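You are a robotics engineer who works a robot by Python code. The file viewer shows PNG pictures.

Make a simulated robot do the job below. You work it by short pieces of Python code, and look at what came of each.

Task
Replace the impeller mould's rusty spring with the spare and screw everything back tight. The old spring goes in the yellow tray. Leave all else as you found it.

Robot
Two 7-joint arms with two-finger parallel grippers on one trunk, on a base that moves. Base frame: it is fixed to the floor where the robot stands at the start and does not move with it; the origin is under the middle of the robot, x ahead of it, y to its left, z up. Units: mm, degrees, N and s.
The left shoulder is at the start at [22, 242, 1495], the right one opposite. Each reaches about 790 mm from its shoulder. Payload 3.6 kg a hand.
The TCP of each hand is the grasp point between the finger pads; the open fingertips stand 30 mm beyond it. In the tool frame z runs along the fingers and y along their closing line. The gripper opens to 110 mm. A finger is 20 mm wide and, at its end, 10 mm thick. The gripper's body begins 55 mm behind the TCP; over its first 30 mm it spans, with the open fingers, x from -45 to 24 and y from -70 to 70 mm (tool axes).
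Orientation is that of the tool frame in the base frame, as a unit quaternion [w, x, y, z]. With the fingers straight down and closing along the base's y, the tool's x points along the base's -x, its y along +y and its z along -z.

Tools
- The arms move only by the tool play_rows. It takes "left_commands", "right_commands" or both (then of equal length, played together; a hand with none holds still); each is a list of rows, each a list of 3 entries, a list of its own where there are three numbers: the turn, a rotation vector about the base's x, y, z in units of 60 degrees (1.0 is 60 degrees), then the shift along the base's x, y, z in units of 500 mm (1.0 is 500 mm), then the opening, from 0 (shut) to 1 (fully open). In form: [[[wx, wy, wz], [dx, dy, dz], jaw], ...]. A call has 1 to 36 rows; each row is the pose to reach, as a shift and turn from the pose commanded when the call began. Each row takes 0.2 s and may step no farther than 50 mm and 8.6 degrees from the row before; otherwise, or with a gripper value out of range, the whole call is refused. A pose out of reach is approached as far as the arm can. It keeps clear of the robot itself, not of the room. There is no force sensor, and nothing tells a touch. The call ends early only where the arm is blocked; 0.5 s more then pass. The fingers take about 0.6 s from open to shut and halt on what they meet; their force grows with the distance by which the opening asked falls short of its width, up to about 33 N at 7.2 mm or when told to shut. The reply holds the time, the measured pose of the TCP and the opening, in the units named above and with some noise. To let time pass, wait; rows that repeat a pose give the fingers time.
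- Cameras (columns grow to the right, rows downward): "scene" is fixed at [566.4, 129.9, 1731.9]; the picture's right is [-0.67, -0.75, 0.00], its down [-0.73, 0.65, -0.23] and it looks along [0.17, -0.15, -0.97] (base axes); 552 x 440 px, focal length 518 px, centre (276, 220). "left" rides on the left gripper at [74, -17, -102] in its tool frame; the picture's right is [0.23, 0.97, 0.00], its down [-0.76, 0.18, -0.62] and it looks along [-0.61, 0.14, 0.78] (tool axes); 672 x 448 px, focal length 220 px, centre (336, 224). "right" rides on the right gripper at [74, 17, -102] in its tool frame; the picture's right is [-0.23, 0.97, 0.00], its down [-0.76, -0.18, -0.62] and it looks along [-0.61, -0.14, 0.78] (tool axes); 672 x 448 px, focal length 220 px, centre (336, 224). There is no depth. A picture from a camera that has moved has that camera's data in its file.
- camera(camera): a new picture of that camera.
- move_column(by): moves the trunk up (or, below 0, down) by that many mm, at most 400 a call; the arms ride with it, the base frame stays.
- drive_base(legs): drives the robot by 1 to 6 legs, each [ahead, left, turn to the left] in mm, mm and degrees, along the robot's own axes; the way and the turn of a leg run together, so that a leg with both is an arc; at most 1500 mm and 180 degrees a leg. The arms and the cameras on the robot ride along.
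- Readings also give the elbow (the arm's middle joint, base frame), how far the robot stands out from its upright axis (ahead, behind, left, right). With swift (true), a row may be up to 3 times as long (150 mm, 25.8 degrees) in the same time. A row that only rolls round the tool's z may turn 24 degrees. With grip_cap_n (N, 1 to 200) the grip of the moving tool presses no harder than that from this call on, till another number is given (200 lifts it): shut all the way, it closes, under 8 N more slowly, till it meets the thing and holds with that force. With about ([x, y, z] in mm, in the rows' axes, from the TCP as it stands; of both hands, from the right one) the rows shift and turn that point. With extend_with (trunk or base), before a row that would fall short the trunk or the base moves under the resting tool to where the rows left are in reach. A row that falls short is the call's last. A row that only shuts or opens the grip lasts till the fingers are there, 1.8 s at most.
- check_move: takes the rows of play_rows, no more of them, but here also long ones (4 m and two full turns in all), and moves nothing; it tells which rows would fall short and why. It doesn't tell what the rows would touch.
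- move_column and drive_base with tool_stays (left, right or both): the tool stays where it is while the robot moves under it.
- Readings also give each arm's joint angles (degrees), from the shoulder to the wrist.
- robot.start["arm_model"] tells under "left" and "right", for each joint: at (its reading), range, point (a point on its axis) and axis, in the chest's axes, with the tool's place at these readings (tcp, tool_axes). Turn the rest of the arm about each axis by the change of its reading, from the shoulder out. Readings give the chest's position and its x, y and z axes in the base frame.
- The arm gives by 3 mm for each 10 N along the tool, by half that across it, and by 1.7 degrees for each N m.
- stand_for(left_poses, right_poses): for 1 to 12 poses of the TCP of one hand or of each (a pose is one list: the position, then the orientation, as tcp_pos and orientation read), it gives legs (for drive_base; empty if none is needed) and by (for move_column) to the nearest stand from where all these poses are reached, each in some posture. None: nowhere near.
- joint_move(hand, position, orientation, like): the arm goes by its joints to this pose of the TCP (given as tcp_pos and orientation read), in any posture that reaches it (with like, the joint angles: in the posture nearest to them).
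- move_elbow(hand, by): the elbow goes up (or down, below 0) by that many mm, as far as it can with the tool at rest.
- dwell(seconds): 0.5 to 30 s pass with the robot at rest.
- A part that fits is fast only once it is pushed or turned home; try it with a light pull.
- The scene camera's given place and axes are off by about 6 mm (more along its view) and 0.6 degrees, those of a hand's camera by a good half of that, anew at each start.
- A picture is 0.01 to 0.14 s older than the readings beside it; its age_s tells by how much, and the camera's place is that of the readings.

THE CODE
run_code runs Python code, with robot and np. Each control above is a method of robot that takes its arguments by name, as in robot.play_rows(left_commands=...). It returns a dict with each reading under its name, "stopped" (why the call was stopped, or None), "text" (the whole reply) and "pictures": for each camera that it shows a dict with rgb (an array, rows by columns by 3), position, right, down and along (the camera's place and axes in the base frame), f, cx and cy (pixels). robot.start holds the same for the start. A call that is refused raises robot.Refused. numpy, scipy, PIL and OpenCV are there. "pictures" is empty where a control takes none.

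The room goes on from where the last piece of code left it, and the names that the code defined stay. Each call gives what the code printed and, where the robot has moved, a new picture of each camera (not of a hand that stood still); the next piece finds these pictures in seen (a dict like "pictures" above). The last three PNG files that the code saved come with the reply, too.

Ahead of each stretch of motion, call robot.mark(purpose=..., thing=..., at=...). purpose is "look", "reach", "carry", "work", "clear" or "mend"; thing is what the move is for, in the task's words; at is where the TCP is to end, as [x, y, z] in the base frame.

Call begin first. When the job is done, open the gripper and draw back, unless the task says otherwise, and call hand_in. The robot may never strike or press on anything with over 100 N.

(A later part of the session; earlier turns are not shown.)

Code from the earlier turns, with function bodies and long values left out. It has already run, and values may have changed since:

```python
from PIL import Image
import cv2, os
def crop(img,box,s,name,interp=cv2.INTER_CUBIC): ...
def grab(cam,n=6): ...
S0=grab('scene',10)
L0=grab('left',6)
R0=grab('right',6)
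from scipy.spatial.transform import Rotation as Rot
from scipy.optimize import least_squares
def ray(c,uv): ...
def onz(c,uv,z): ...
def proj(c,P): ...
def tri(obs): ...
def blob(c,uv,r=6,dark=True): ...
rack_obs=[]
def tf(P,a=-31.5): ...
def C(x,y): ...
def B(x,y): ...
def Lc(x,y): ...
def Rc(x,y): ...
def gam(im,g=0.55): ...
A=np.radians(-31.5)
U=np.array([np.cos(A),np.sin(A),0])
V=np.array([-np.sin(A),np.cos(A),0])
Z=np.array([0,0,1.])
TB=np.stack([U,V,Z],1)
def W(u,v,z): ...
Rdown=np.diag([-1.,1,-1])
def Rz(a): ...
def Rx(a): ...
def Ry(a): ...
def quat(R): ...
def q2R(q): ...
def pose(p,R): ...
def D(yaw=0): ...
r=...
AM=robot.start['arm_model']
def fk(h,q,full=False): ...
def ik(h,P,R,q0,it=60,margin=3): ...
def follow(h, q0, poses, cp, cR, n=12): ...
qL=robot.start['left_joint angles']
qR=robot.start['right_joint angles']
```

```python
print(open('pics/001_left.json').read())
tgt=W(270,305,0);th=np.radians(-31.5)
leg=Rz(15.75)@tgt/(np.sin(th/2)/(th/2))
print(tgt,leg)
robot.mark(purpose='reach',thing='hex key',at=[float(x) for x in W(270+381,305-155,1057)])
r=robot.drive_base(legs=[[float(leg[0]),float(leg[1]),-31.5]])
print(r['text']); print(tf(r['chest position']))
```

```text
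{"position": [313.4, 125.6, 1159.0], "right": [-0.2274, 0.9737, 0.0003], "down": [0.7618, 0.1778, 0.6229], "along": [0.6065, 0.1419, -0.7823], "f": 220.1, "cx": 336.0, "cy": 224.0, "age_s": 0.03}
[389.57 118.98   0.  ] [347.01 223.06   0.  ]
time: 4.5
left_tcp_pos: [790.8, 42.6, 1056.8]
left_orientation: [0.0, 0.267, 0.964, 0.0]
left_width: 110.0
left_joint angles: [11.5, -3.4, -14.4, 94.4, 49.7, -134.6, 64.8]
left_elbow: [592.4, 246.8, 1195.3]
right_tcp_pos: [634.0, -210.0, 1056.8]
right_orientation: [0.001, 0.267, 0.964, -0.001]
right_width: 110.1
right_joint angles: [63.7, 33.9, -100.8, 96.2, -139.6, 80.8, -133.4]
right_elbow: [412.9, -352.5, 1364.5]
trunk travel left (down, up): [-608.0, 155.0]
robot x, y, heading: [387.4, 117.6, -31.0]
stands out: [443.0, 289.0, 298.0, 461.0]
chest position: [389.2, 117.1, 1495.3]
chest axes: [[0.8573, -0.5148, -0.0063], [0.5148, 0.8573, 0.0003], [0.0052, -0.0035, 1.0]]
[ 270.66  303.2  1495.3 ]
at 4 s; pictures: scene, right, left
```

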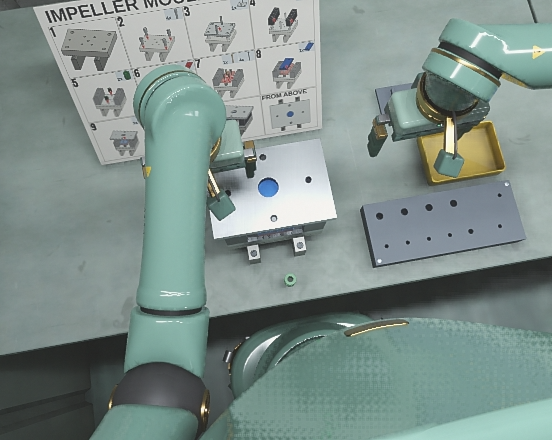

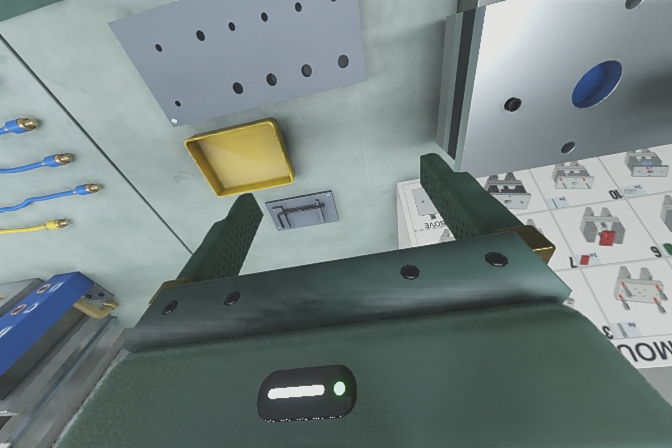

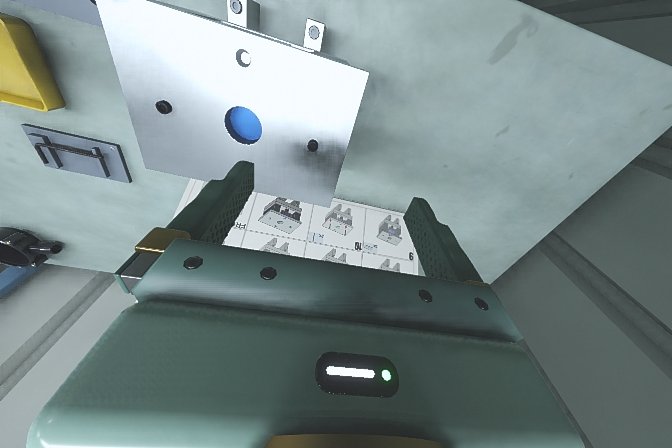

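```python
last=r
S1=grab('scene',6);L1=grab('left',8);R1=grab('right',8)
crop(L1['rgb'],(90,0,390,220),5,'a.png')
crop(R1['rgb'],(420,0,672,200),6,'b.png')
im1=cv2.resize(R1['rgb'][180:240,255:350],None,fx=10,fy=10,interpolation=cv2.INTER_CUBIC)
im2=cv2.resize(L1['rgb'][115:190,15:140],None,fx=8,fy=8,interpolation=cv2.INTER_CUBIC)
Image.fromarray(np.hstack([im1,im2])).save('c.png')
for c in (L1,R1): print({a:b for a,b in c.items() if a not in('rgb','f32')})
```

```text
{'position': array([ 720.1,   65.9, 1158. ]), 'right': array([ 0.31,  0.95, -0.  ]), 'down': array([ 0.74, -0.24,  0.62]), 'along': array([ 0.59, -0.19, -0.78]), 'f': 220.1, 'cx': 336.0, 'cy': 224.0, 'age_s': 0.044, 'r': {'stopped': None, 'taken': ''}}
{'position': array([ 580.7, -157.6, 1160.1]), 'right': array([ 0.7 ,  0.72, -0.  ]), 'down': array([ 0.56, -0.54,  0.62]), 'along': array([ 0.45, -0.43, -0.78]), 'f': 220.1, 'cx': 336.0, 'cy': 224.0, 'age_s': 0.032, 'r': {'stopped': None, 'taken': ''}}
at 4 s; pictures: a.png, b.png, c.png
```

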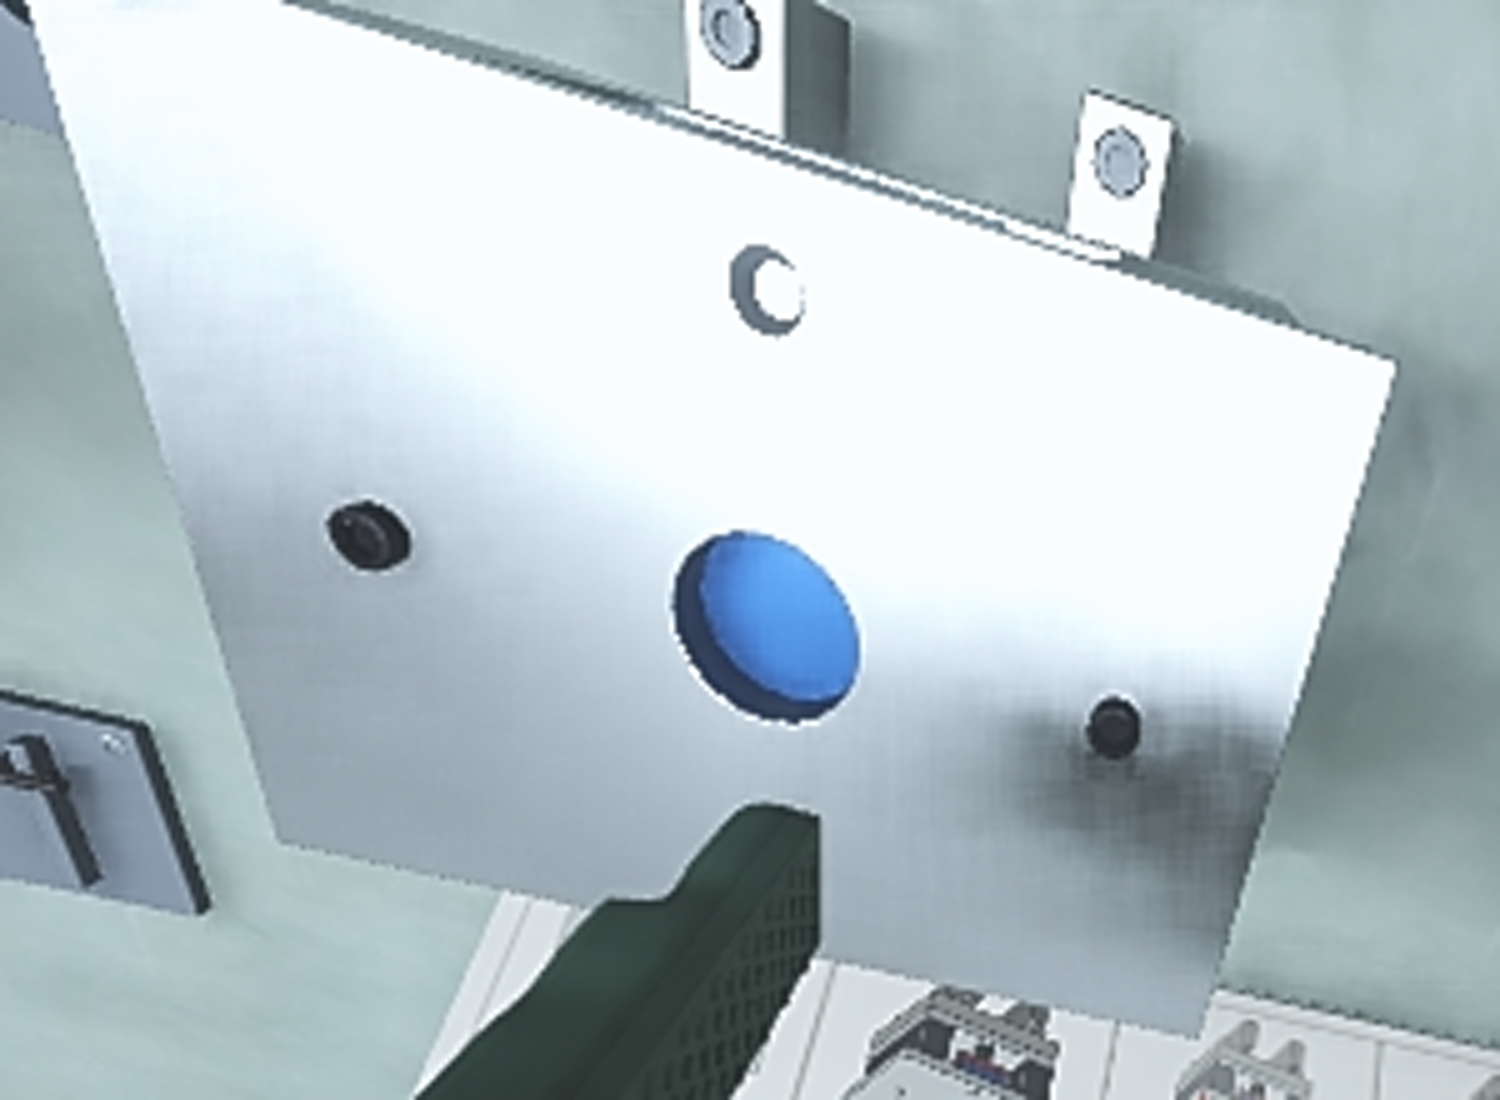

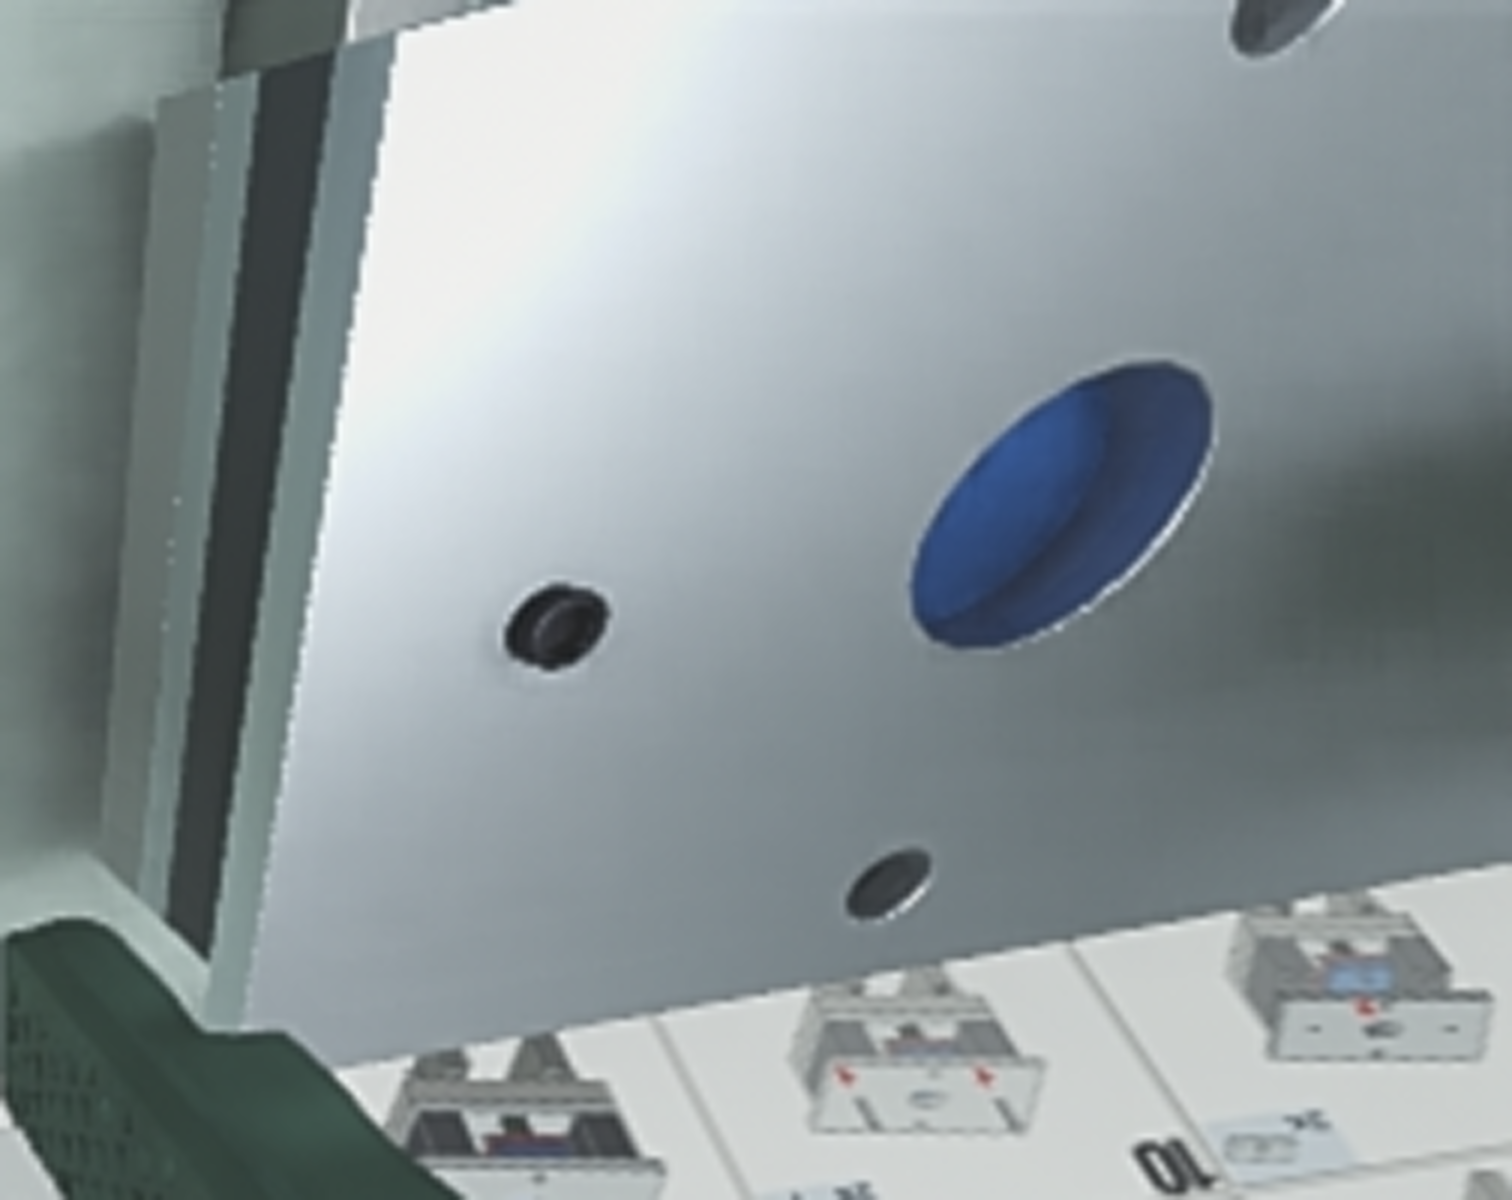

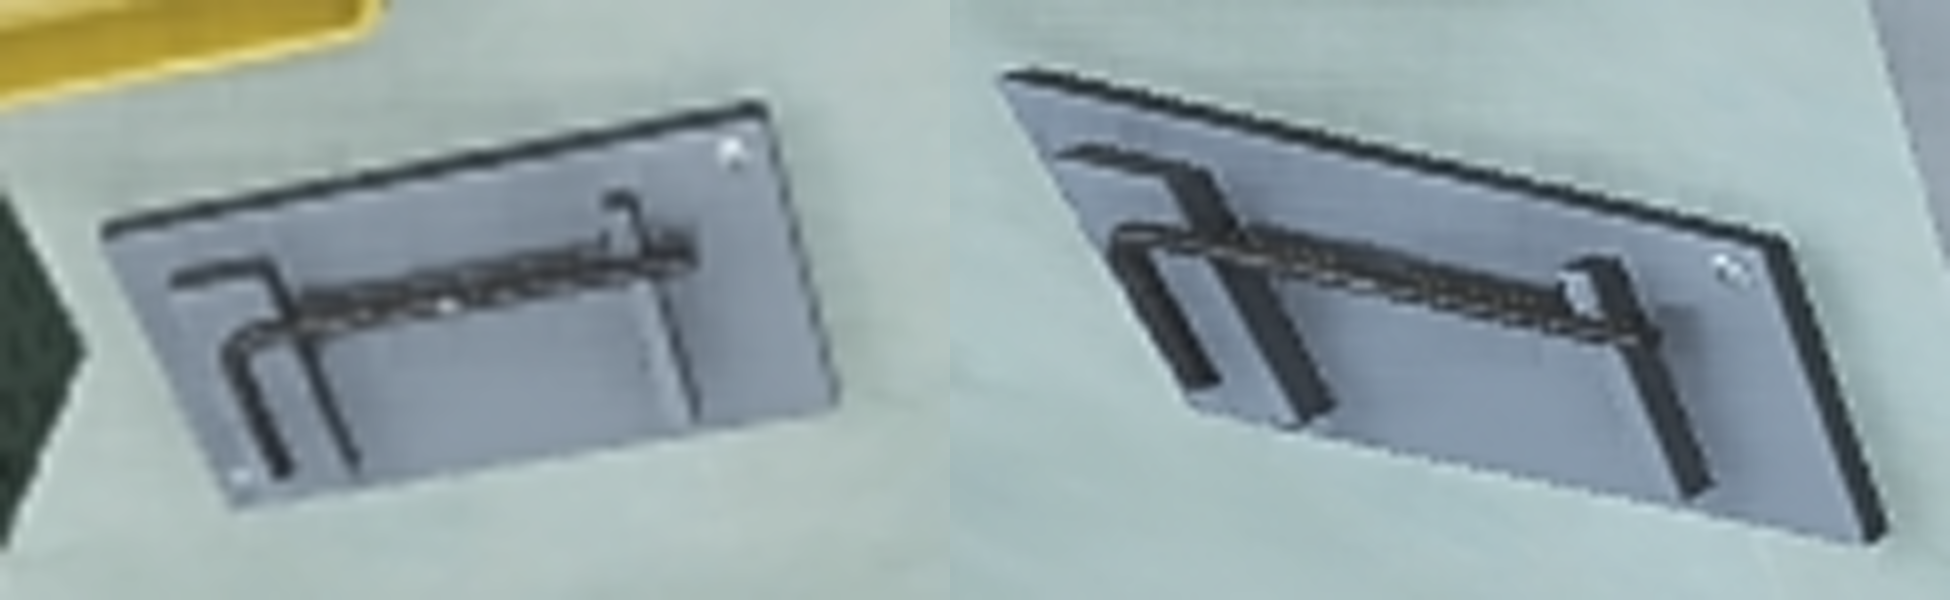

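```python
import json,glob
for f in sorted(glob.glob('pics/*left.json'))[-10:]: print(f,json.load(open(f))['position'],json.load(open(f))['age_s'])
def tcam(c,name):
    # camera in table frame
    Rm=TB.T@np.stack([c['right'],c['down'],c['along']],1)
    u,s,vt=np.linalg.svd(Rm)
    return dict(name=name,p=TB.T@np.array(c['position']),R=u@vt,f=c['f'],cx=c['cx'],cy=c['cy'],img=c['f32'] if 'f32' in c else c['rgb'].astype(np.float32))
SH={'S0':tcam(S0,'scene'),'L0':tcam(L0,'left'),'R0':tcam(R0,'right'),'L1':tcam(L1,'left'),'R1':tcam(R1,'right')}
CAL={k:np.zeros(6) for k in('scene','left','right')}   # in camera axes: shift mm, turn deg
SD={}  # per shot correction
def cam(k,cal=None,sd=None):
    s=SH[k];c=CAL[s['name']] if cal is None else cal
    d=SD.get(k,np.zeros(6)) if sd is None else sd
    R=Rot.from_rotvec(np.radians(d[3:])).as_matrix()@s['R']@Rot.from_rotvec(np.radians(c[3:6])).as_matrix()
    return dict(position=s['p']+s['R']@c[:3]+d[:3],right=R[:,0],down=R[:,1],along=R[:,2],f=s['f'],cx=s['cx'],cy=s['cy'],f32=s['img'])
def La(x,y): return (90+x/5,y/5)
def Rb(x,y): return (420+x/6,y/6)
def Rk(x,y): return (255+x/10,180+y/10)
def Lk(x,y): return (15+(x-950)/8,115+y/8)
PO={}
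for i,ob in enumerate(rack_obs):
    PO['h%d'%i]={('S0' if c is S0 else 'L0' if c is L0 else 'R0'):uv for c,uv in ob}
for i,p in zip([1,2,3,4,5,6,7,8,9,10],[(298,7),(265,17),(232,26),(200,36),(158,48),(344,61),(307,71),(272,80),(238,88),(178,103)]):
    if i>1: PO['h%d'%i]['R1']=blob(R1,p,9 if 5<i<10 else 8)
PO['pFL']={'S0':B(168,765),'L1':La(1396,365)}
PO['pBL']={'S0':B(83,198),'L1':La(1200,1036)}
PO['pBR']={'S0':B(908,57),'L1':La(279,840)}
PO['pFR']={'S0':B(1031,612),'R1':Rb(398,33)}
PO['pC']={'S0':B(549,400),'L1':La(766,627),'R1':Rb(1063,505)}
PO['postF']={'S0':B(587,617),'L1':La(768,290)}
PO['postB']={'S0':B(509,190),'R1':Rb(889,884)}
PO['scrR']={'S0':B(828,348),'L1':La(369,535),'R1':Rb(557,625)}
PO['scrL']={'S0':B(265,444),'L1':La(1114,727)}
PO['hb1']={'S0':C(182,290),'L1':Lk(1728,269),'R1':Rk(732,153)}
PO['kend']={'S0':C(207,240),'L1':Lk(1660,337),'R1':Rk(697,258),'L0':Lc(310,745)}
PO['kshort']={'S0':C(423,122),'L1':Lk(1203,386),'R1':Rk(283,475)}
PO['hBL']={'S0':C(130,146),'L1':Lk(1868,545),'R1':Rk(836,405)}
PO['hBR']={'S0':C(454,92),'L1':Lk(1188,400),'R1':Rk(232,512)}
PO['spring']={'S0':B(703,1043),'L0':Lc(1018,722)}
PO['footL']={'S0':B(447,862),'L1':La(1120,162)}
PO['footR']={'S0':B(770,806),'L1':La(728,32)}
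names=list(PO);shots=[k for k in SH if k!='S0']
X0={n:tri([(cam(k),np.array(uv)) for k,uv in PO[n].items()])[0] for n in names}
def res(x):
    cal=dict(scene=x[0:6],left=x[6:12],right=x[12:18]);o=18
    sd={k:x[o+6*i:o+6*i+6] for i,k in enumerate(shots)};o+=6*len(shots);sd['S0']=np.zeros(6)
    cs={k:cam(k,cal[SH[k]['name']],sd[k]) for k in SH}
    r=[x[0:6]/[4,4,7,.4,.4,.4],x[6:12]/[2,2,3,.25,.25,.25],x[12:18]/[2,2,3,.25,.25,.25]]+[sd[k]/[.5,.5,.5,.05,.05,.05] for k in shots]
    for i,n in enumerate(names):
        for k,uv in PO[n].items(): r.append((proj(cs[k],x[o+3*i:o+3*i+3])-uv)/(0.15 if n[0]=='h' and n[1].isdigit() else 0.5))
    return np.concatenate(r)
s=least_squares(res,np.r_[np.zeros(18+6*len(shots)),np.concatenate([X0[n] for n in names])],loss='soft_l1')
x=s.x;print(x[:18].reshape(3,6),x[18:18+6*len(shots)].reshape(-1,6),s.cost)
CAL.update(scene=x[0:6],left=x[6:12],right=x[12:18])
for i,k in enumerate(shots):SD[k]=x[18+6*i:24+6*i]
PT={n:x[18+6*len(shots)+3*i:][:3] for i,n in enumerate(names)}
for n in names:print(n,PT[n],np.array([proj(cam(k),PT[n])-uv for k,uv in PO[n].items()]).ravel())
```

```text
pics/025_left.json [313.4, 125.6, 1159.0] 0.03
pics/027_left.json [720.1, 65.9, 1158.0] 0.044
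pics/034_left.json [720.1, 65.9, 1158.0] 0.044
pics/035_left.json [720.1, 65.9, 1158.0] 0.044
pics/036_left.json [720.1, 65.9, 1158.0] 0.044
pics/037_left.json [720.1, 65.9, 1158.0] 0.044
pics/038_left.json [720.1, 65.9, 1158.0] 0.044
pics/039_left.json [720.1, 65.9, 1158.0] 0.044
pics/040_left.json [720.1, 65.9, 1158.0] 0.044
pics/041_left.json [720.1, 65.9, 1158.0] 0.044
[[ 2.94  1.01  8.09 -0.07  0.56  0.67]
 [ 0.92 -0.56 -6.05  0.08 -0.01 -0.04]
 [ 0.76  1.06  2.74 -0.05  0.15  0.13]] [[ 0.   -0.09  0.02 -0.    0.    0.  ]
 [-0.04  0.06  0.02 -0.    0.01  0.01]
 [-0.04  0.11  0.02 -0.    0.   -0.  ]
 [ 0.09 -0.05 -0.03  0.   -0.01 -0.01]] 10.998751251934715
h0 [538.66 176.69 834.19] [-0.06  0.05 -0.03 -0.02 -0.03  0.03]
h1 [537.75 138.86 834.91] [-0.   -0.01  0.01 -0.06  0.02  0.06]
h2 [537.38 100.76 834.57] [-0.   -0.09  0.    0.02  0.06 -0.07 -0.03 -0.  ]
h3 [536.79  62.77 834.58] [-0.02 -0.01 -0.01 -0.03  0.    0.01  0.01 -0.  ]
h4 [536.11  24.82 834.67] [ 0.07 -0.    0.03  0.02 -0.02  0.02  0.   -0.01]
h5 [535.21 -28.09 834.92] [-0.01  0.09 -0.05  0.04  0.01  0.01]
h6 [593.65 175.84 834.19] [ 0.03 -0.07  0.03  0.02  0.07 -0.03 -0.03 -0.01]
h7 [592.81 130.76 834.37] [-0.05  0.08 -0.03  0.04 -0.05 -0.03  0.    0.02]
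h8 [592.14  85.82 834.45] [-0.01  0.03 -0.04  0.02  0.01 -0.05  0.02  0.02]
h9 [591.29  40.98 834.67] [ 0.02 -0.06  0.   -0.02  0.01  0.01  0.01 -0.03]
h10 [589.97 -44.29 834.32] [ 0.01 -0.01  0.   -0.01]
pFL [583.61 461.7  947.87] [-0.03 -0.01 -0.01 -0.01]
pBL [712.85 458.68 955.88] [-0.17  0.06 -0.13 -0.  ]
pBR [710.57 270.08 956.25] [0.06 0.1  0.01 0.07]
pFR [580.03 271.12 955.92] [-0.14 -0.29 -0.06 -0.09]
pC [646.23 364.97 955.75] [0.11 0.39 0.01 0.04 0.03 0.12]
postF [596.84 366.2  956.14] [ 0.   -0.02  0.01 -0.01]
postB [697.15 364.5  954.89] [ 0.   -0.04 -0.   -0.02]
scrR [645.93 302.08 958.76] [ 0.23  0.03  0.08 -0.06  0.06  0.09]
scrL [647.23 428.   960.57] [0.09 0.07 0.03 0.05]
hb1 [783.74 110.29 808.09] [ 0.25 -0.02  0.07 -0.15  0.21  0.15]
kend [798.07  99.4  817.4 ] [ 0.06  0.02 -0.22  0.36 -0.26 -0.13  0.57  0.07]
kshort [829.72   6.72 819.1 ] [-0.04 -0.16  0.   -0.23  0.06  0.08]
hBL [846.93 115.83 806.35] [-0.15 -0.04  0.   -0.33 -0.03  0.3 ]
hBR [844.34 -13.25 807.58] [-0.09  0.22 -0.02  0.57 -0.3  -0.22]
spring [515.64 352.36 825.55] [-0.  0. -0. -0.]
footL [567.46 406.15 853.89] [ 0.05 -0.03  0.04 -0.01]
footR [566.62 326.09 853.1 ] [ 0.14 -0.31  0.14 -0.11]
at 4 s; pictures: none, as the robot has not moved
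```

```python
def RM(z,x):
    z=np.array(z,float);z/=np.linalg.norm(z);x=np.array(x,float);x-=z*(x@z);x/=np.linalg.norm(x)
    return np.stack([x,np.cross(z,x),z],1)
def DT(yaw=0): return Rz(yaw)@Rdown
c30,s30=np.cos(np.radians(30)),.5
Rpick=RM([s30,0,-c30],[0,-1,0])
def Rwork(psi): return Rz(psi)@RM([c30,0,-s30],[0,1,0])
tipT=np.array([63,-28*c30,26+28*s30])
cpT=np.array([270.7,303.2,1375]);cRT=Rz(0.5)
def sols(h,P,R,cp=cpT,n=40,seed=0):
    rng=np.random.default_rng(seed);lo,hi=np.array(AM[h]['range']).T;out=[]
    for i in range(n):
        q,e=ik(h,cRT.T@(P-cp),cRT.T@R,rng.uniform(lo,hi)*.8,60)
        if e<.5: out.append(np.r_[q,min((q-lo).min(),(hi-q).min()),cRT@fk(h,q,True)[3][3]+cp])
    out=np.array(out)
    return out[np.argsort(-out[:,7])] if len(out) else out
print('pick');print(sols('right',np.array([784.5,68,840.5]),Rpick)[:12].round(0))
for nm,s in (('R',[646,302,958]),('L',[647,428,958])):
  for psi in (0,45,90):
    R=Rwork(psi);P=np.array(s)-R@tipT
    print(nm,psi,P);print(sols('right',P,R,n=25)[:5].round(0))
```

```text
pick
[[  40.   29.  -76.   63.   38.  -47.  -21.   52.  483.  -63. 1160.]
 [  34.   27.  -63.   63.   36.  -50.  -29.   50.  466.  -55. 1142.]
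 [  57.   28. -109.   63.   42.  -37.   -0.   38.  528.  -60. 1209.]
 [  58.   28. -112.   63.   42.  -37.    1.   35.  531.  -58. 1212.]
 [  18.    9.  -17.   63.   22.  -57.  -60.   32.  417.   21. 1091.]
 [  18.    7.  -14.   63.   21.  -58.  -63.   30.  415.   29. 1089.]
 [  18.    7.  -13.   63.   21.  -58.  -63.   30.  415.   30. 1089.]
 [  63.   26. -123.   63.   41.  -33.   10.   24.  546.  -48. 1228.]
 [  20.  -15.   26.   63.    3.  -56.  -95.    8.  422.  129. 1098.]
 [  69.   21. -139.   63.   39.  -28.   24.    8.  565.  -27. 1248.]
 [  18.   -7.   12.   63.  159.   58.   66.    5.  414.   95. 1088.]
 [  22.  -18.   33.   63.   -0.  -55. -101.    5.  428.  143. 1105.]]
R 0 [623.48 239.   999.  ]
[[  14.   24.  -72.  115.  114.   97.  -42.   29.  376.  -38. 1090.]
 [  35.   26.  -94.  115.    9. -111. -140.   29.  459.  -48. 1133.]
 [ -14.    4.  -40.  115.  -29.  -65.  156.   16.  236.   56. 1067.]
 [  18.   25.  -76.  115.   -5.  -99. -159.   13.  390.  -42. 1096.]
 [  -7.   12.  -48.  115.  -24.  -75.  168.    4.  273.   19. 1065.]]
R 45 [674.63 241.53 999.  ]
[[  26.   41.  -68.  110.   13.  -33.  139.   33.  414. -120. 1151.]
 [  62.   40. -114.  110.  -15.  -40. -163.    9.  514. -118. 1246.]
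 [  47.   43.  -95.  110.  156.   35.  -24.    8.  474. -129. 1205.]
 [  43.   43.  -89.  110.   -3.  -34.  167.    5.  462. -129. 1194.]
 [ -10.  -19.    3.  110.   54.  -76.   49.    4.  271.  162. 1079.]]
R 90 [709.   279.48 999.  ]
[[  20.    4.  -15.   77.   96.  -97.   42.   27.  427.   49. 1093.]
 [  19.   -1.   -8.   77. -151.  103.  158.   13.  423.   71. 1091.]
 [  81.   22. -135.   77. -143.  -35.  -38.   12.  584.  -33. 1309.]
 [  20.  -16.   12.   77.   84. -122.   42.    7.  421.  141. 1101.]
 [  77.   25. -126.   77. -160.  -33.  -27.    4.  574.  -48. 1291.]]
L 0 [624.48 365.   999.  ]
[[  17.    1.  -75.   96.  107.  101.  -45.   24.  389.   85. 1078.]
 [  27.    3.  -85.   96.    2. -110. -150.   22.  435.   77. 1097.]
 [  21.    2.  -79.   96.   -5. -105. -158.   14.  408.   80. 1085.]
 [ -12.  -16.  -45.   96.  -47.  -64.  161.    7.  249.  167. 1083.]
 [ -16.  -20.  -41.   96.  -52.  -58.  156.    3.  233.  185. 1093.]]
L 45 [675.63 367.53 999.  ]
[[  28.   19.  -70.  100.   10.  -46.  143.   29.  443.  -14. 1111.]
 [  64.   17. -115.  100.   -1.  -53. -160.   12.  562.   -4. 1230.]
 [  39.   22.  -85.  100.    5.  -47.  162.   10.  486.  -24. 1145.]
 [  47.   22.  -94.  100.  157.   48.  -32.    7.  511.  -24. 1168.]
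 [  -7.  -19.  -18.  100.   31.  -56.   62.    4.  281.  172. 1082.]]
L 90 [710.   405.48 999.  ]
[[  23.  -14.  -14.   66. -155.   90.  165.    7.  437.  145. 1110.]
 [  22.  -19.   -6.   66.   73.  -95.   37.    4.  431.  167. 1115.]
 [  66.   11. -108.   66.  -29.   27.  168.    4.  574.   32. 1242.]
 [  74.    7. -123.   66. -161.  -26.  -22.    3.  589.   49. 1274.]
 [  74.    7. -123.   66. -161.  -26.  -22.    3.  588.   49. 1274.]]
at 4 s; pictures: none, as the robot has not moved
```

```python
def jpath(h,q0,q1,cp=cpT,n=10):
    for s in np.linspace(0,1,n+1):
        q=np.array(q0)+(np.array(q1)-q0)*s
        p,R,ax,pt=fk(h,q,True);p=cRT@p+cp;R=cRT@R
        print(round(s,1),p.round(0),'tip',(p+30*R[:,2]).round(0),'cam',(p+R@[74,0,-102]).round(0),'z',R[:,2],'el',(cRT@pt[3]+cp).round(0))
Ppre=np.array([784.5,68,840.5])-70*Rpick[:,2]
q1,e=ik('right',cRT.T@(Ppre-cpT),cRT.T@Rpick,[40,29,-76,63,38,-47,-21]);print(q1,e)
jpath('right',np.array(qR),q1)
print('left')
for P,R in [([647,428,986],DT(0)),([620,365,975],DT(90)),([620,365,975],DT(-90)),([540,177,910],DT(0)),([600,620,835],DT(-90))]:
    print(P);print(sols('left',np.array(P),R,n=25)[:7].round(0))
```

```text
[ 38.48  39.8  -73.26  86.75  40.6  -61.96 -11.41] 0.008236026289198364
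0.0 [653. 152. 941.] tip [654. 152. 911.] cam [ 579.  151. 1042.] z [ 0.01 -0.   -1.  ] el [ 538.  -86. 1249.]
0.1 [634. 201. 944.] tip [631. 210. 916.] cam [ 574.  190. 1054.] z [-0.1   0.28 -0.95] el [ 531.  -89. 1240.]
0.2 [631. 246. 963.] tip [627. 263. 939.] cam [ 586.  223. 1078.] z [-0.13  0.55 -0.82] el [ 525.  -92. 1232.]
0.3 [647. 279. 991.] tip [646. 302. 972.] cam [ 615.  241. 1107.] z [-0.05  0.76 -0.65] el [ 518.  -95. 1224.]
0.4 [ 681.  293. 1018.] tip [ 684.  319. 1003.] cam [ 660.  240. 1130.] z [ 0.12  0.87 -0.47] el [ 510.  -97. 1216.]
0.5 [ 724.  284. 1034.] tip [ 734.  310. 1023.] cam [ 708.  215. 1138.] z [ 0.35  0.87 -0.35] el [ 503. -100. 1209.]
0.6 [ 766.  254. 1033.] tip [ 783.  277. 1024.] cam [ 749.  172. 1128.] z [ 0.57  0.76 -0.32] el [ 495. -103. 1202.]
0.7 [ 796.  209. 1014.] tip [ 818.  226. 1003.] cam [ 771.  119. 1099.] z [ 0.73  0.57 -0.39] el [ 487. -106. 1196.]
0.8 [805. 157. 980.] tip [828. 168. 965.] cam [ 768.   67. 1060.] z [ 0.77  0.35 -0.53] el [ 478. -109. 1190.]
0.9 [788. 108. 939.] tip [809. 112. 918.] cam [ 742.   23. 1020.] z [ 0.7   0.15 -0.7 ] el [ 470. -112. 1184.]
1.0 [749.  68. 901.] tip [764.  68. 875.] cam [698.  -6. 989.] z [ 0.5  -0.   -0.87] el [ 461. -115. 1179.]
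left
[647, 428, 986]
[[  63.   32.  -92.  101. -145.   94. -136.   19.  536.  686. 1245.]
 [  94.   19. -135.  101.   99.  -54.   97.   12.  590.  629. 1376.]
 [  16.    3.  -25.  101.   74. -152.   91.   12.  401.  548. 1083.]
 [  12.  -10.  -13.  101.   58. -153.   77.   11.  380.  488. 1081.]
 [  11.  -14.  -10.  101.  105.  151.  124.    9.  375.  468. 1084.]
 [  10.  -20.   -5.  101.   39. -147.   59.    3.  370.  438. 1092.]
 [  10.  -20.   -4.  101.   39. -147.   59.    3.  370.  437. 1093.]]
[620, 365, 975]
[[  60.   22.  -93.  100. -150.   98.  -40.   14.  545.  639. 1222.]
 [   9.  -13.  -22.  100.  111.  148. -130.   10.  361.  464. 1082.]
 [  32.   15.  -58.  100.   82. -130. -163.    9.  463.  605. 1122.]
 [   7.  -17.  -19.  100.   43. -145.  163.    6.  353.  445. 1086.]
 [   7.  -18.  -18.  100.   41. -145.  161.    5.  351.  439. 1087.]
 [   8.  -14.  -21.  100.   48. -147.  168.    4.  359.  459. 1083.]
 [   6.  -19.  -17.  100.   39. -144.  160.    4.  350.  435. 1089.]]
[620, 365, 975]
[[  27.   12.  -51.  100.   80. -136.   15.   28.  445.  588. 1107.]
 [  16.    0.  -35.  100.   70. -147.    7.   17.  397.  530. 1082.]
 [  16.    0.  -35.  100.   70. -147.    7.   17.  397.  530. 1082.]
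 [  11.   -9.  -26.  100.   57. -149.   -4.   14.  370.  484. 1079.]
 [  58.   22.  -90.  100. -153.  100.  138.   11.  540.  639. 1215.]
 [   8.  -14.  -21.  100.  110.  147.   49.    9.  359.  459. 1082.]
 [   7.  -17.  -19.  100.   44. -146.  -16.    6.  354.  446. 1085.]]
[540, 177, 910]
[[  57.  -14. -109.   70. -142.   84. -110.    9.  533.  446. 1207.]
 [  62.  -16. -116.   70.   91.  -77.  118.    7.  543.  436. 1228.]
 [  15.  -20.  -54.   70.   40. -117.   95.    3.  378.  417. 1104.]
 [  15.  -20.  -54.   70.  142.  117. -163.    3.  378.  417. 1104.]
 [  15.  -20.  -54.   70.   40. -117.   95.    3.  378.  417. 1104.]
 [  15.  -20.  -54.   70.   40. -117.   95.    3.  378.  417. 1104.]
 [  15.  -20.  -54.   70.   40. -117.   95.    3.  378.  417. 1104.]]
[600, 620, 835]
[[   7.   36.  -33.   87.   62.  -90.  -39.   57.  344.  718. 1120.]
 [  22.   47.  -60.   87.   69.  -76.  -31.   57.  387.  756. 1166.]
 [  -0.   17.   -6.   87.   49. -103.  -53.   40.  315.  634. 1076.]
 [  -0.   14.   -3.   87.   47. -104.  -56.   37.  314.  620. 1072.]
 [   2.   -4.   18.   87.  142.  107.   38.   19.  327.  532. 1065.]
 [   3.   -7.   22.   87.   26. -106.  -78.   16.  332.  519. 1066.]
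 [  16.   44.  -50.   87. -160.   81.  100.    4.  371.  746. 1149.]]
at 4 s; pictures: none, as the robot has not moved
```

```python
from scipy.spatial.transform import Slerp
from scipy.interpolate import PchipInterpolator
LOG=[]
def meas(r,h): return TB.T@np.array(r[h+'_tcp_pos']),TB.T@q2R(r[h+'_orientation'])
def rv(R): return np.degrees(Rot.from_matrix(R).as_rotvec())
def RV(v): return Rot.from_rotvec(np.radians(v)).as_matrix()
CMD={}
def sync(h,r=None):
    r=r or last;p,R=meas(r,h);CMD[h]=[p,R,CMD[h][2] if h in CMD else 110.]
sync('left');sync('right')
def path(h,wps,v=40,w=8.0,blend=25,acc=0.34,vend=None):
    """wps: list of (p,R,jaw) (None = keep). Smooth rows with rounded corners, easing in and out."""
    P=[CMD[h][0]];R=[CMD[h][1]];J=[CMD[h][2]]
    for p,r,j in wps:
        P.append(P[-1] if p is None else np.array(p,float));R.append(R[-1] if r is None else r);J.append(J[-1] if j is None else j)
    L=[max(np.linalg.norm(P[i+1]-P[i])/v,np.linalg.norm(rv(R[i+1]@R[i].T))/w,1e-3) for i in range(len(P)-1)]
    T=np.r_[0,np.cumsum(L)];N=max(60,int(T[-1]*30));t=np.linspace(0,T[-1],N+1)
    Pd=np.stack([np.interp(t,T,np.array(P)[:,k]) for k in range(3)],1);Jd=np.interp(t,T,J)
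    Q=Slerp(T,Rot.from_matrix(np.array(R)))(t).as_quat()
    for i in range(1,len(Q)):
        if Q[i]@Q[i-1]<0:Q[i]*=-1
    k=min(int(blend/v/T[-1]*N),N//3)
    if k>0 and len(wps)>1:
        def sm(X):
            Xp=np.r_[2*X[0]-X[k:0:-1],X,2*X[-1]-X[-2:-k-2:-1]]
            return np.stack([np.convolve(Xp[:,c],np.ones(2*k+1)/(2*k+1),'valid') for c in range(X.shape[1])],1)
        Pd=sm(Pd);Q=sm(Q)
    n=1
    while True:
        sp=np.minimum(1,np.minimum((np.arange(n)+1)*acc,(n-np.arange(n))*acc))
        if sp.sum()>=T[-1]-1e-9:break
        n+=1
    s=np.cumsum(sp)/sp.sum()*T[-1]
    out=[]
    for x in s:
        q=np.array([np.interp(x,t,Q[:,c]) for c in range(4)])
        out.append((np.array([np.interp(x,t,Pd[:,c]) for c in range(3)]),Rot.from_quat(q).as_matrix(),float(np.interp(x,t,Jd))))
    out[-1]=(P[-1],R[-1],J[-1])
    return out
def torows(h,ps):
    p0,R0,_=CMD[h];rows=[];prev=np.zeros(3)
    for p,R,j in ps:
        a=rv(R@R0.T);n=np.linalg.norm(a)
        ax=a/n if n>1e-6 else (prev/np.linalg.norm(prev) if np.linalg.norm(prev)>1 else np.zeros(3))
        a=min([a+360*k*ax for k in(-1,0,1)],key=lambda b:np.linalg.norm(b-prev));prev=a
        rows.append([(TB@a/60).tolist(),(TB@(p-p0)/500).tolist(),float(np.clip(j/110,0,1))])
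    return rows
def show(r=None,hs=('left','right')):
    r=r or last
    for h in hs:
        p,R=meas(r,h)
        print(h,'at',p,'err',p-CMD[h][0],'rot',rv(R@CMD[h][1].T),'w',r[h+'_width'],'q',np.round(r[h+'_joint angles']).astype(int),'el',tf(r[h+'_elbow']).round(0))
    if r.get('stopped'):print('STOPPED',r['stopped'])
def play(left=None,right=None,quiet=False,**kw):
    global last
    ps={h:list(p) for h,p in(('left',left),('right',right)) if p}
    n=max(len(p) for p in ps.values())
    for h in ps:ps[h]+=[ps[h][-1]]*(n-len(ps[h]))
    m=-(-n//36);c=-(-n//m)
    for i in range(0,n,c):
        r=robot.play_rows(**{h+'_commands':torows(h,p[i:i+c]) for h,p in ps.items()},**kw)
        last=r
        for h,p in ps.items():CMD[h]=list(p[i:i+c][-1])
        LOG.append((r['time'],{h:list(CMD[h]) for h in CMD},{k:v for k,v in r.items() if k!='pictures'}))
        if r.get('stopped'):
            print(r['text']);break
    if not quiet:print('t',r['time'],'rows',n);show(r,tuple(ps))
    return r
def check(left=None,right=None):
    ps={h:list(p) for h,p in(('left',left),('right',right)) if p}
    for h,p in ps.items():
        if len(p)>36:p=[p[int(round(i))] for i in np.linspace(0,len(p)-1,36)]
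        print(h,robot.check_move(**{h+'_commands':torows(h,p)})['text'])
def mark(purpose,thing,p): robot.mark(purpose=purpose,thing=thing,at=[float(x) for x in TB@np.array(p,float)])
def shot(name,which,n=6):
    SH[name]=tcam(grab(which,n),which)
    if which!='scene':
        SH[name]['tcp']=meas(last,which);SH[name]['cmd']=list(CMD[which]);SH[name]['w']=last[which+'_width']
    return SH[name]
pl=path('left',[([660,520,1050],DT(-22),60),([670,560,1010],DT(-35),30)])
check(left=pl)
mark('clear','impeller mould',[670,560,1010])
play(left=pl);print(last['text'])
```

```text
left every row is in reach
t 6.4 rows 7
left at [ 668.88  563.42 1009.9 ] err [-1.12  3.42 -0.1 ] rot [ 0.11 -0.    0.07] w 29.9 q [  14   17  -18   85   58 -115   18] el [ 387.  627. 1206.]
time: 6.4
left_tcp_pos: [864.7, 130.9, 1009.9]
left_orientation: [0.0, 0.548, 0.837, 0.001]
left_width: 29.9
left_joint angles: [14.2, 16.7, -17.5, 85.1, 57.7, -114.7, 17.8]
left_elbow: [657.4, 333.0, 1205.9]
right_tcp_pos: [634.3, -210.0, 1056.7]
right_orientation: [0.0, 0.267, 0.964, -0.001]
right_width: 110.1
right_joint angles: [63.7, 33.9, -100.8, 96.2, -139.6, 80.8, -133.4]
right_elbow: [412.9, -352.5, 1364.5]
left joints allow a turn about the tool's z of: [200.0, -120.0]
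trunk travel left (down, up): [-608.0, 155.0]
robot x, y, heading: [387.3, 117.6, -31.0]
stands out: [462.0, 289.0, 389.0, 461.0]
chest position: [389.6, 117.2, 1495.3]
chest axes: [[0.8573, -0.5147, -0.0065], [0.5147, 0.8574, 0.0], [0.0056, -0.0034, 1.0]]
at 6 s; pictures: scene, left
```

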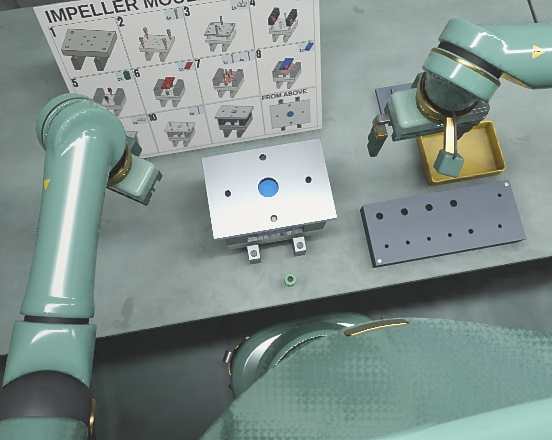

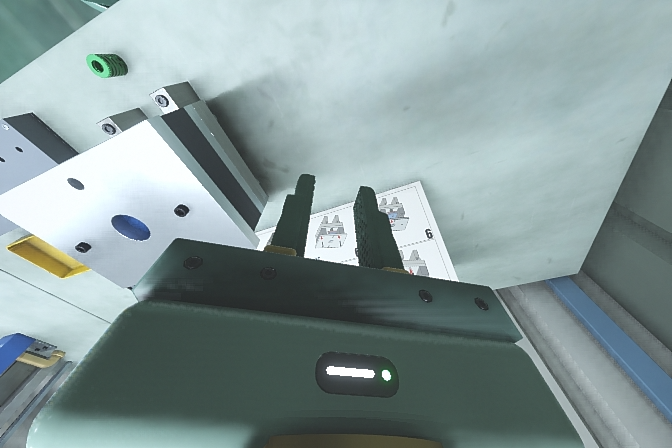

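```python
shot('L2','left');sync('left')
Pj=Ppre+[0,0,120]
mark('reach','hex key',Pj)
try:
    r=robot.joint_move(hand='right',position=(TB@Pj).tolist(),orientation=quat(TB@Rpick),like=[float(x) for x in q1])
    last=r;CMD['right']=[Pj.copy(),Rpick,110.];print(r['text']);show()
except robot.Refused as e: print('refused',e)
```

```text
time: 10.4
left_tcp_pos: [864.4, 130.7, 1010.1]
left_orientation: [0.0, 0.548, 0.837, 0.001]
left_width: 29.9
left_joint angles: [14.2, 16.6, -17.5, 85.3, 57.7, -114.9, 18.0]
left_elbow: [657.4, 333.0, 1205.9]
right_tcp_pos: [674.5, -335.0, 1020.3]
right_orientation: [0.127, -0.473, 0.842, -0.227]
right_width: 110.1
right_joint angles: [37.2, 39.6, -70.8, 86.9, 40.1, -62.4, -12.8]
right_elbow: [332.3, -340.2, 1293.1]
trunk travel left (down, up): [-608.0, 155.0]
robot x, y, heading: [387.3, 117.6, -31.0]
stands out: [551.0, 289.0, 389.0, 494.0]
chest position: [389.4, 117.2, 1494.8]
chest axes: [[0.8573, -0.5147, -0.0065], [0.5147, 0.8574, 0.0001], [0.0056, -0.0034, 1.0]]
left at [ 668.73  563.09 1010.1 ] err [-0.15 -0.33  0.2 ] rot [0. 0. 0.] w 29.9 q [  14   17  -18   85   58 -115   18] el [ 387.  627. 1206.]
right at [ 750.14   66.79 1020.3 ] err [ 0.64 -1.21 -0.82] rot [-0.05 -0.15  0.14] w 110.1 q [ 37  40 -71  87  40 -62 -13] el [ 461. -116. 1293.]
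at 10 s; pictures: scene, right
```

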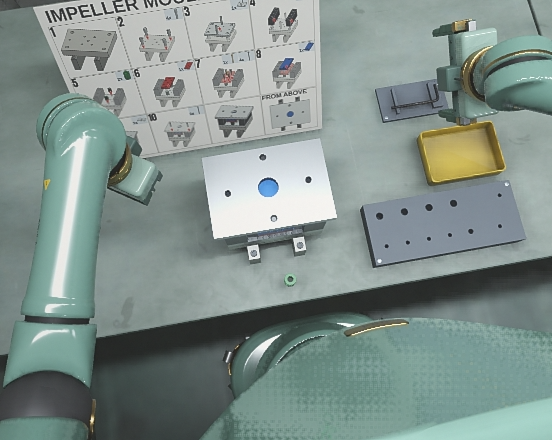

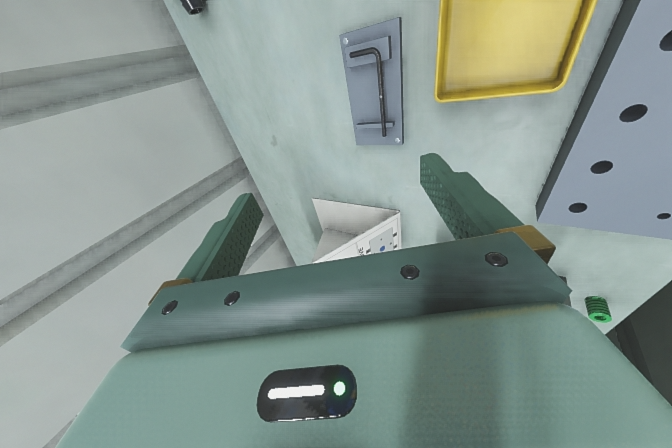

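```python
shot('R2','right')
mark('reach','hex key',Ppre)
r=robot.move_column(by=-120,tool_stays='left');last=r;print(r['text'])
CMD['right'][0]=Ppre.copy();show()
shot('R3','right',10);shot('S2','scene')
def view(k,box,s,name,g=1.0,draw=None,ret=False):
    x0,y0,x1,y1=[int(b) for b in box];im=SH[k]['img'];H,Wd=im.shape[:2]
    pad=400;im=cv2.copyMakeBorder(im,pad,pad,pad,pad,cv2.BORDER_CONSTANT)
    c=cv2.resize(im[y0+pad:y1+pad,x0+pad:x1+pad],None,fx=s,fy=s,interpolation=cv2.INTER_CUBIC)
    c=(255*np.clip(c/255.,0,1)**g).astype(np.uint8).copy()
    for d in (draw or []):
        uv=(proj(cam(k),np.atleast_2d(d))-[x0,y0])*s-.5
        if len(uv)==1: cv2.drawMarker(c,tuple(int(round(a)) for a in uv[0]),(255,0,0),cv2.MARKER_CROSS,10,1)
        else: cv2.polylines(c,[np.round(uv*16).astype(np.int32)],False,(255,0,0),1,cv2.LINE_AA,4)
    if name:Image.fromarray(c).save(name)
    return c
view('R3',(270,0,450,200),6,'a.png',.7);view('L2',(0,30,280,300),4,'b.png',.8);
```

```text
time: 12.8
left_tcp_pos: [865.8, 131.4, 1010.8]
left_orientation: [0.002, 0.548, 0.837, 0.001]
left_width: 29.9
left_joint angles: [18.2, 17.0, -12.2, 105.5, 91.8, -159.4, 52.4]
left_elbow: [678.3, 325.2, 1096.6]
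right_tcp_pos: [674.1, -334.5, 901.0]
right_orientation: [0.128, -0.474, 0.841, -0.227]
right_width: 110.1
right_joint angles: [30.4, 38.0, -59.4, 89.2, 38.3, -66.2, -18.1]
right_elbow: [317.3, -323.0, 1152.0]
trunk travel left (down, up): [-488.0, 275.0]
robot x, y, heading: [387.3, 117.6, -31.0]
stands out: [552.0, 289.0, 391.0, 492.0]
chest position: [397.4, 113.0, 1373.6]
chest axes: [[0.8569, -0.5145, -0.032], [0.5147, 0.8574, 0.0], [0.0274, -0.0165, 0.9995]]
left at [ 669.56  564.42 1010.8 ] err [0.68 1.   0.9 ] rot [-0.01 -0.23 -0.  ] w 29.9 q [  18   17  -12  106   92 -159   52] el [ 408.  632. 1097.]
right at [749.54  67.01 901.  ] err [ 0.04 -0.99 -0.12] rot [ 0.01 -0.21  0.31] w 110.1 q [ 30  38 -59  89  38 -66 -18] el [ 439. -110. 1152.]
at 13 s; pictures: scene, right, a.png, b.png
```

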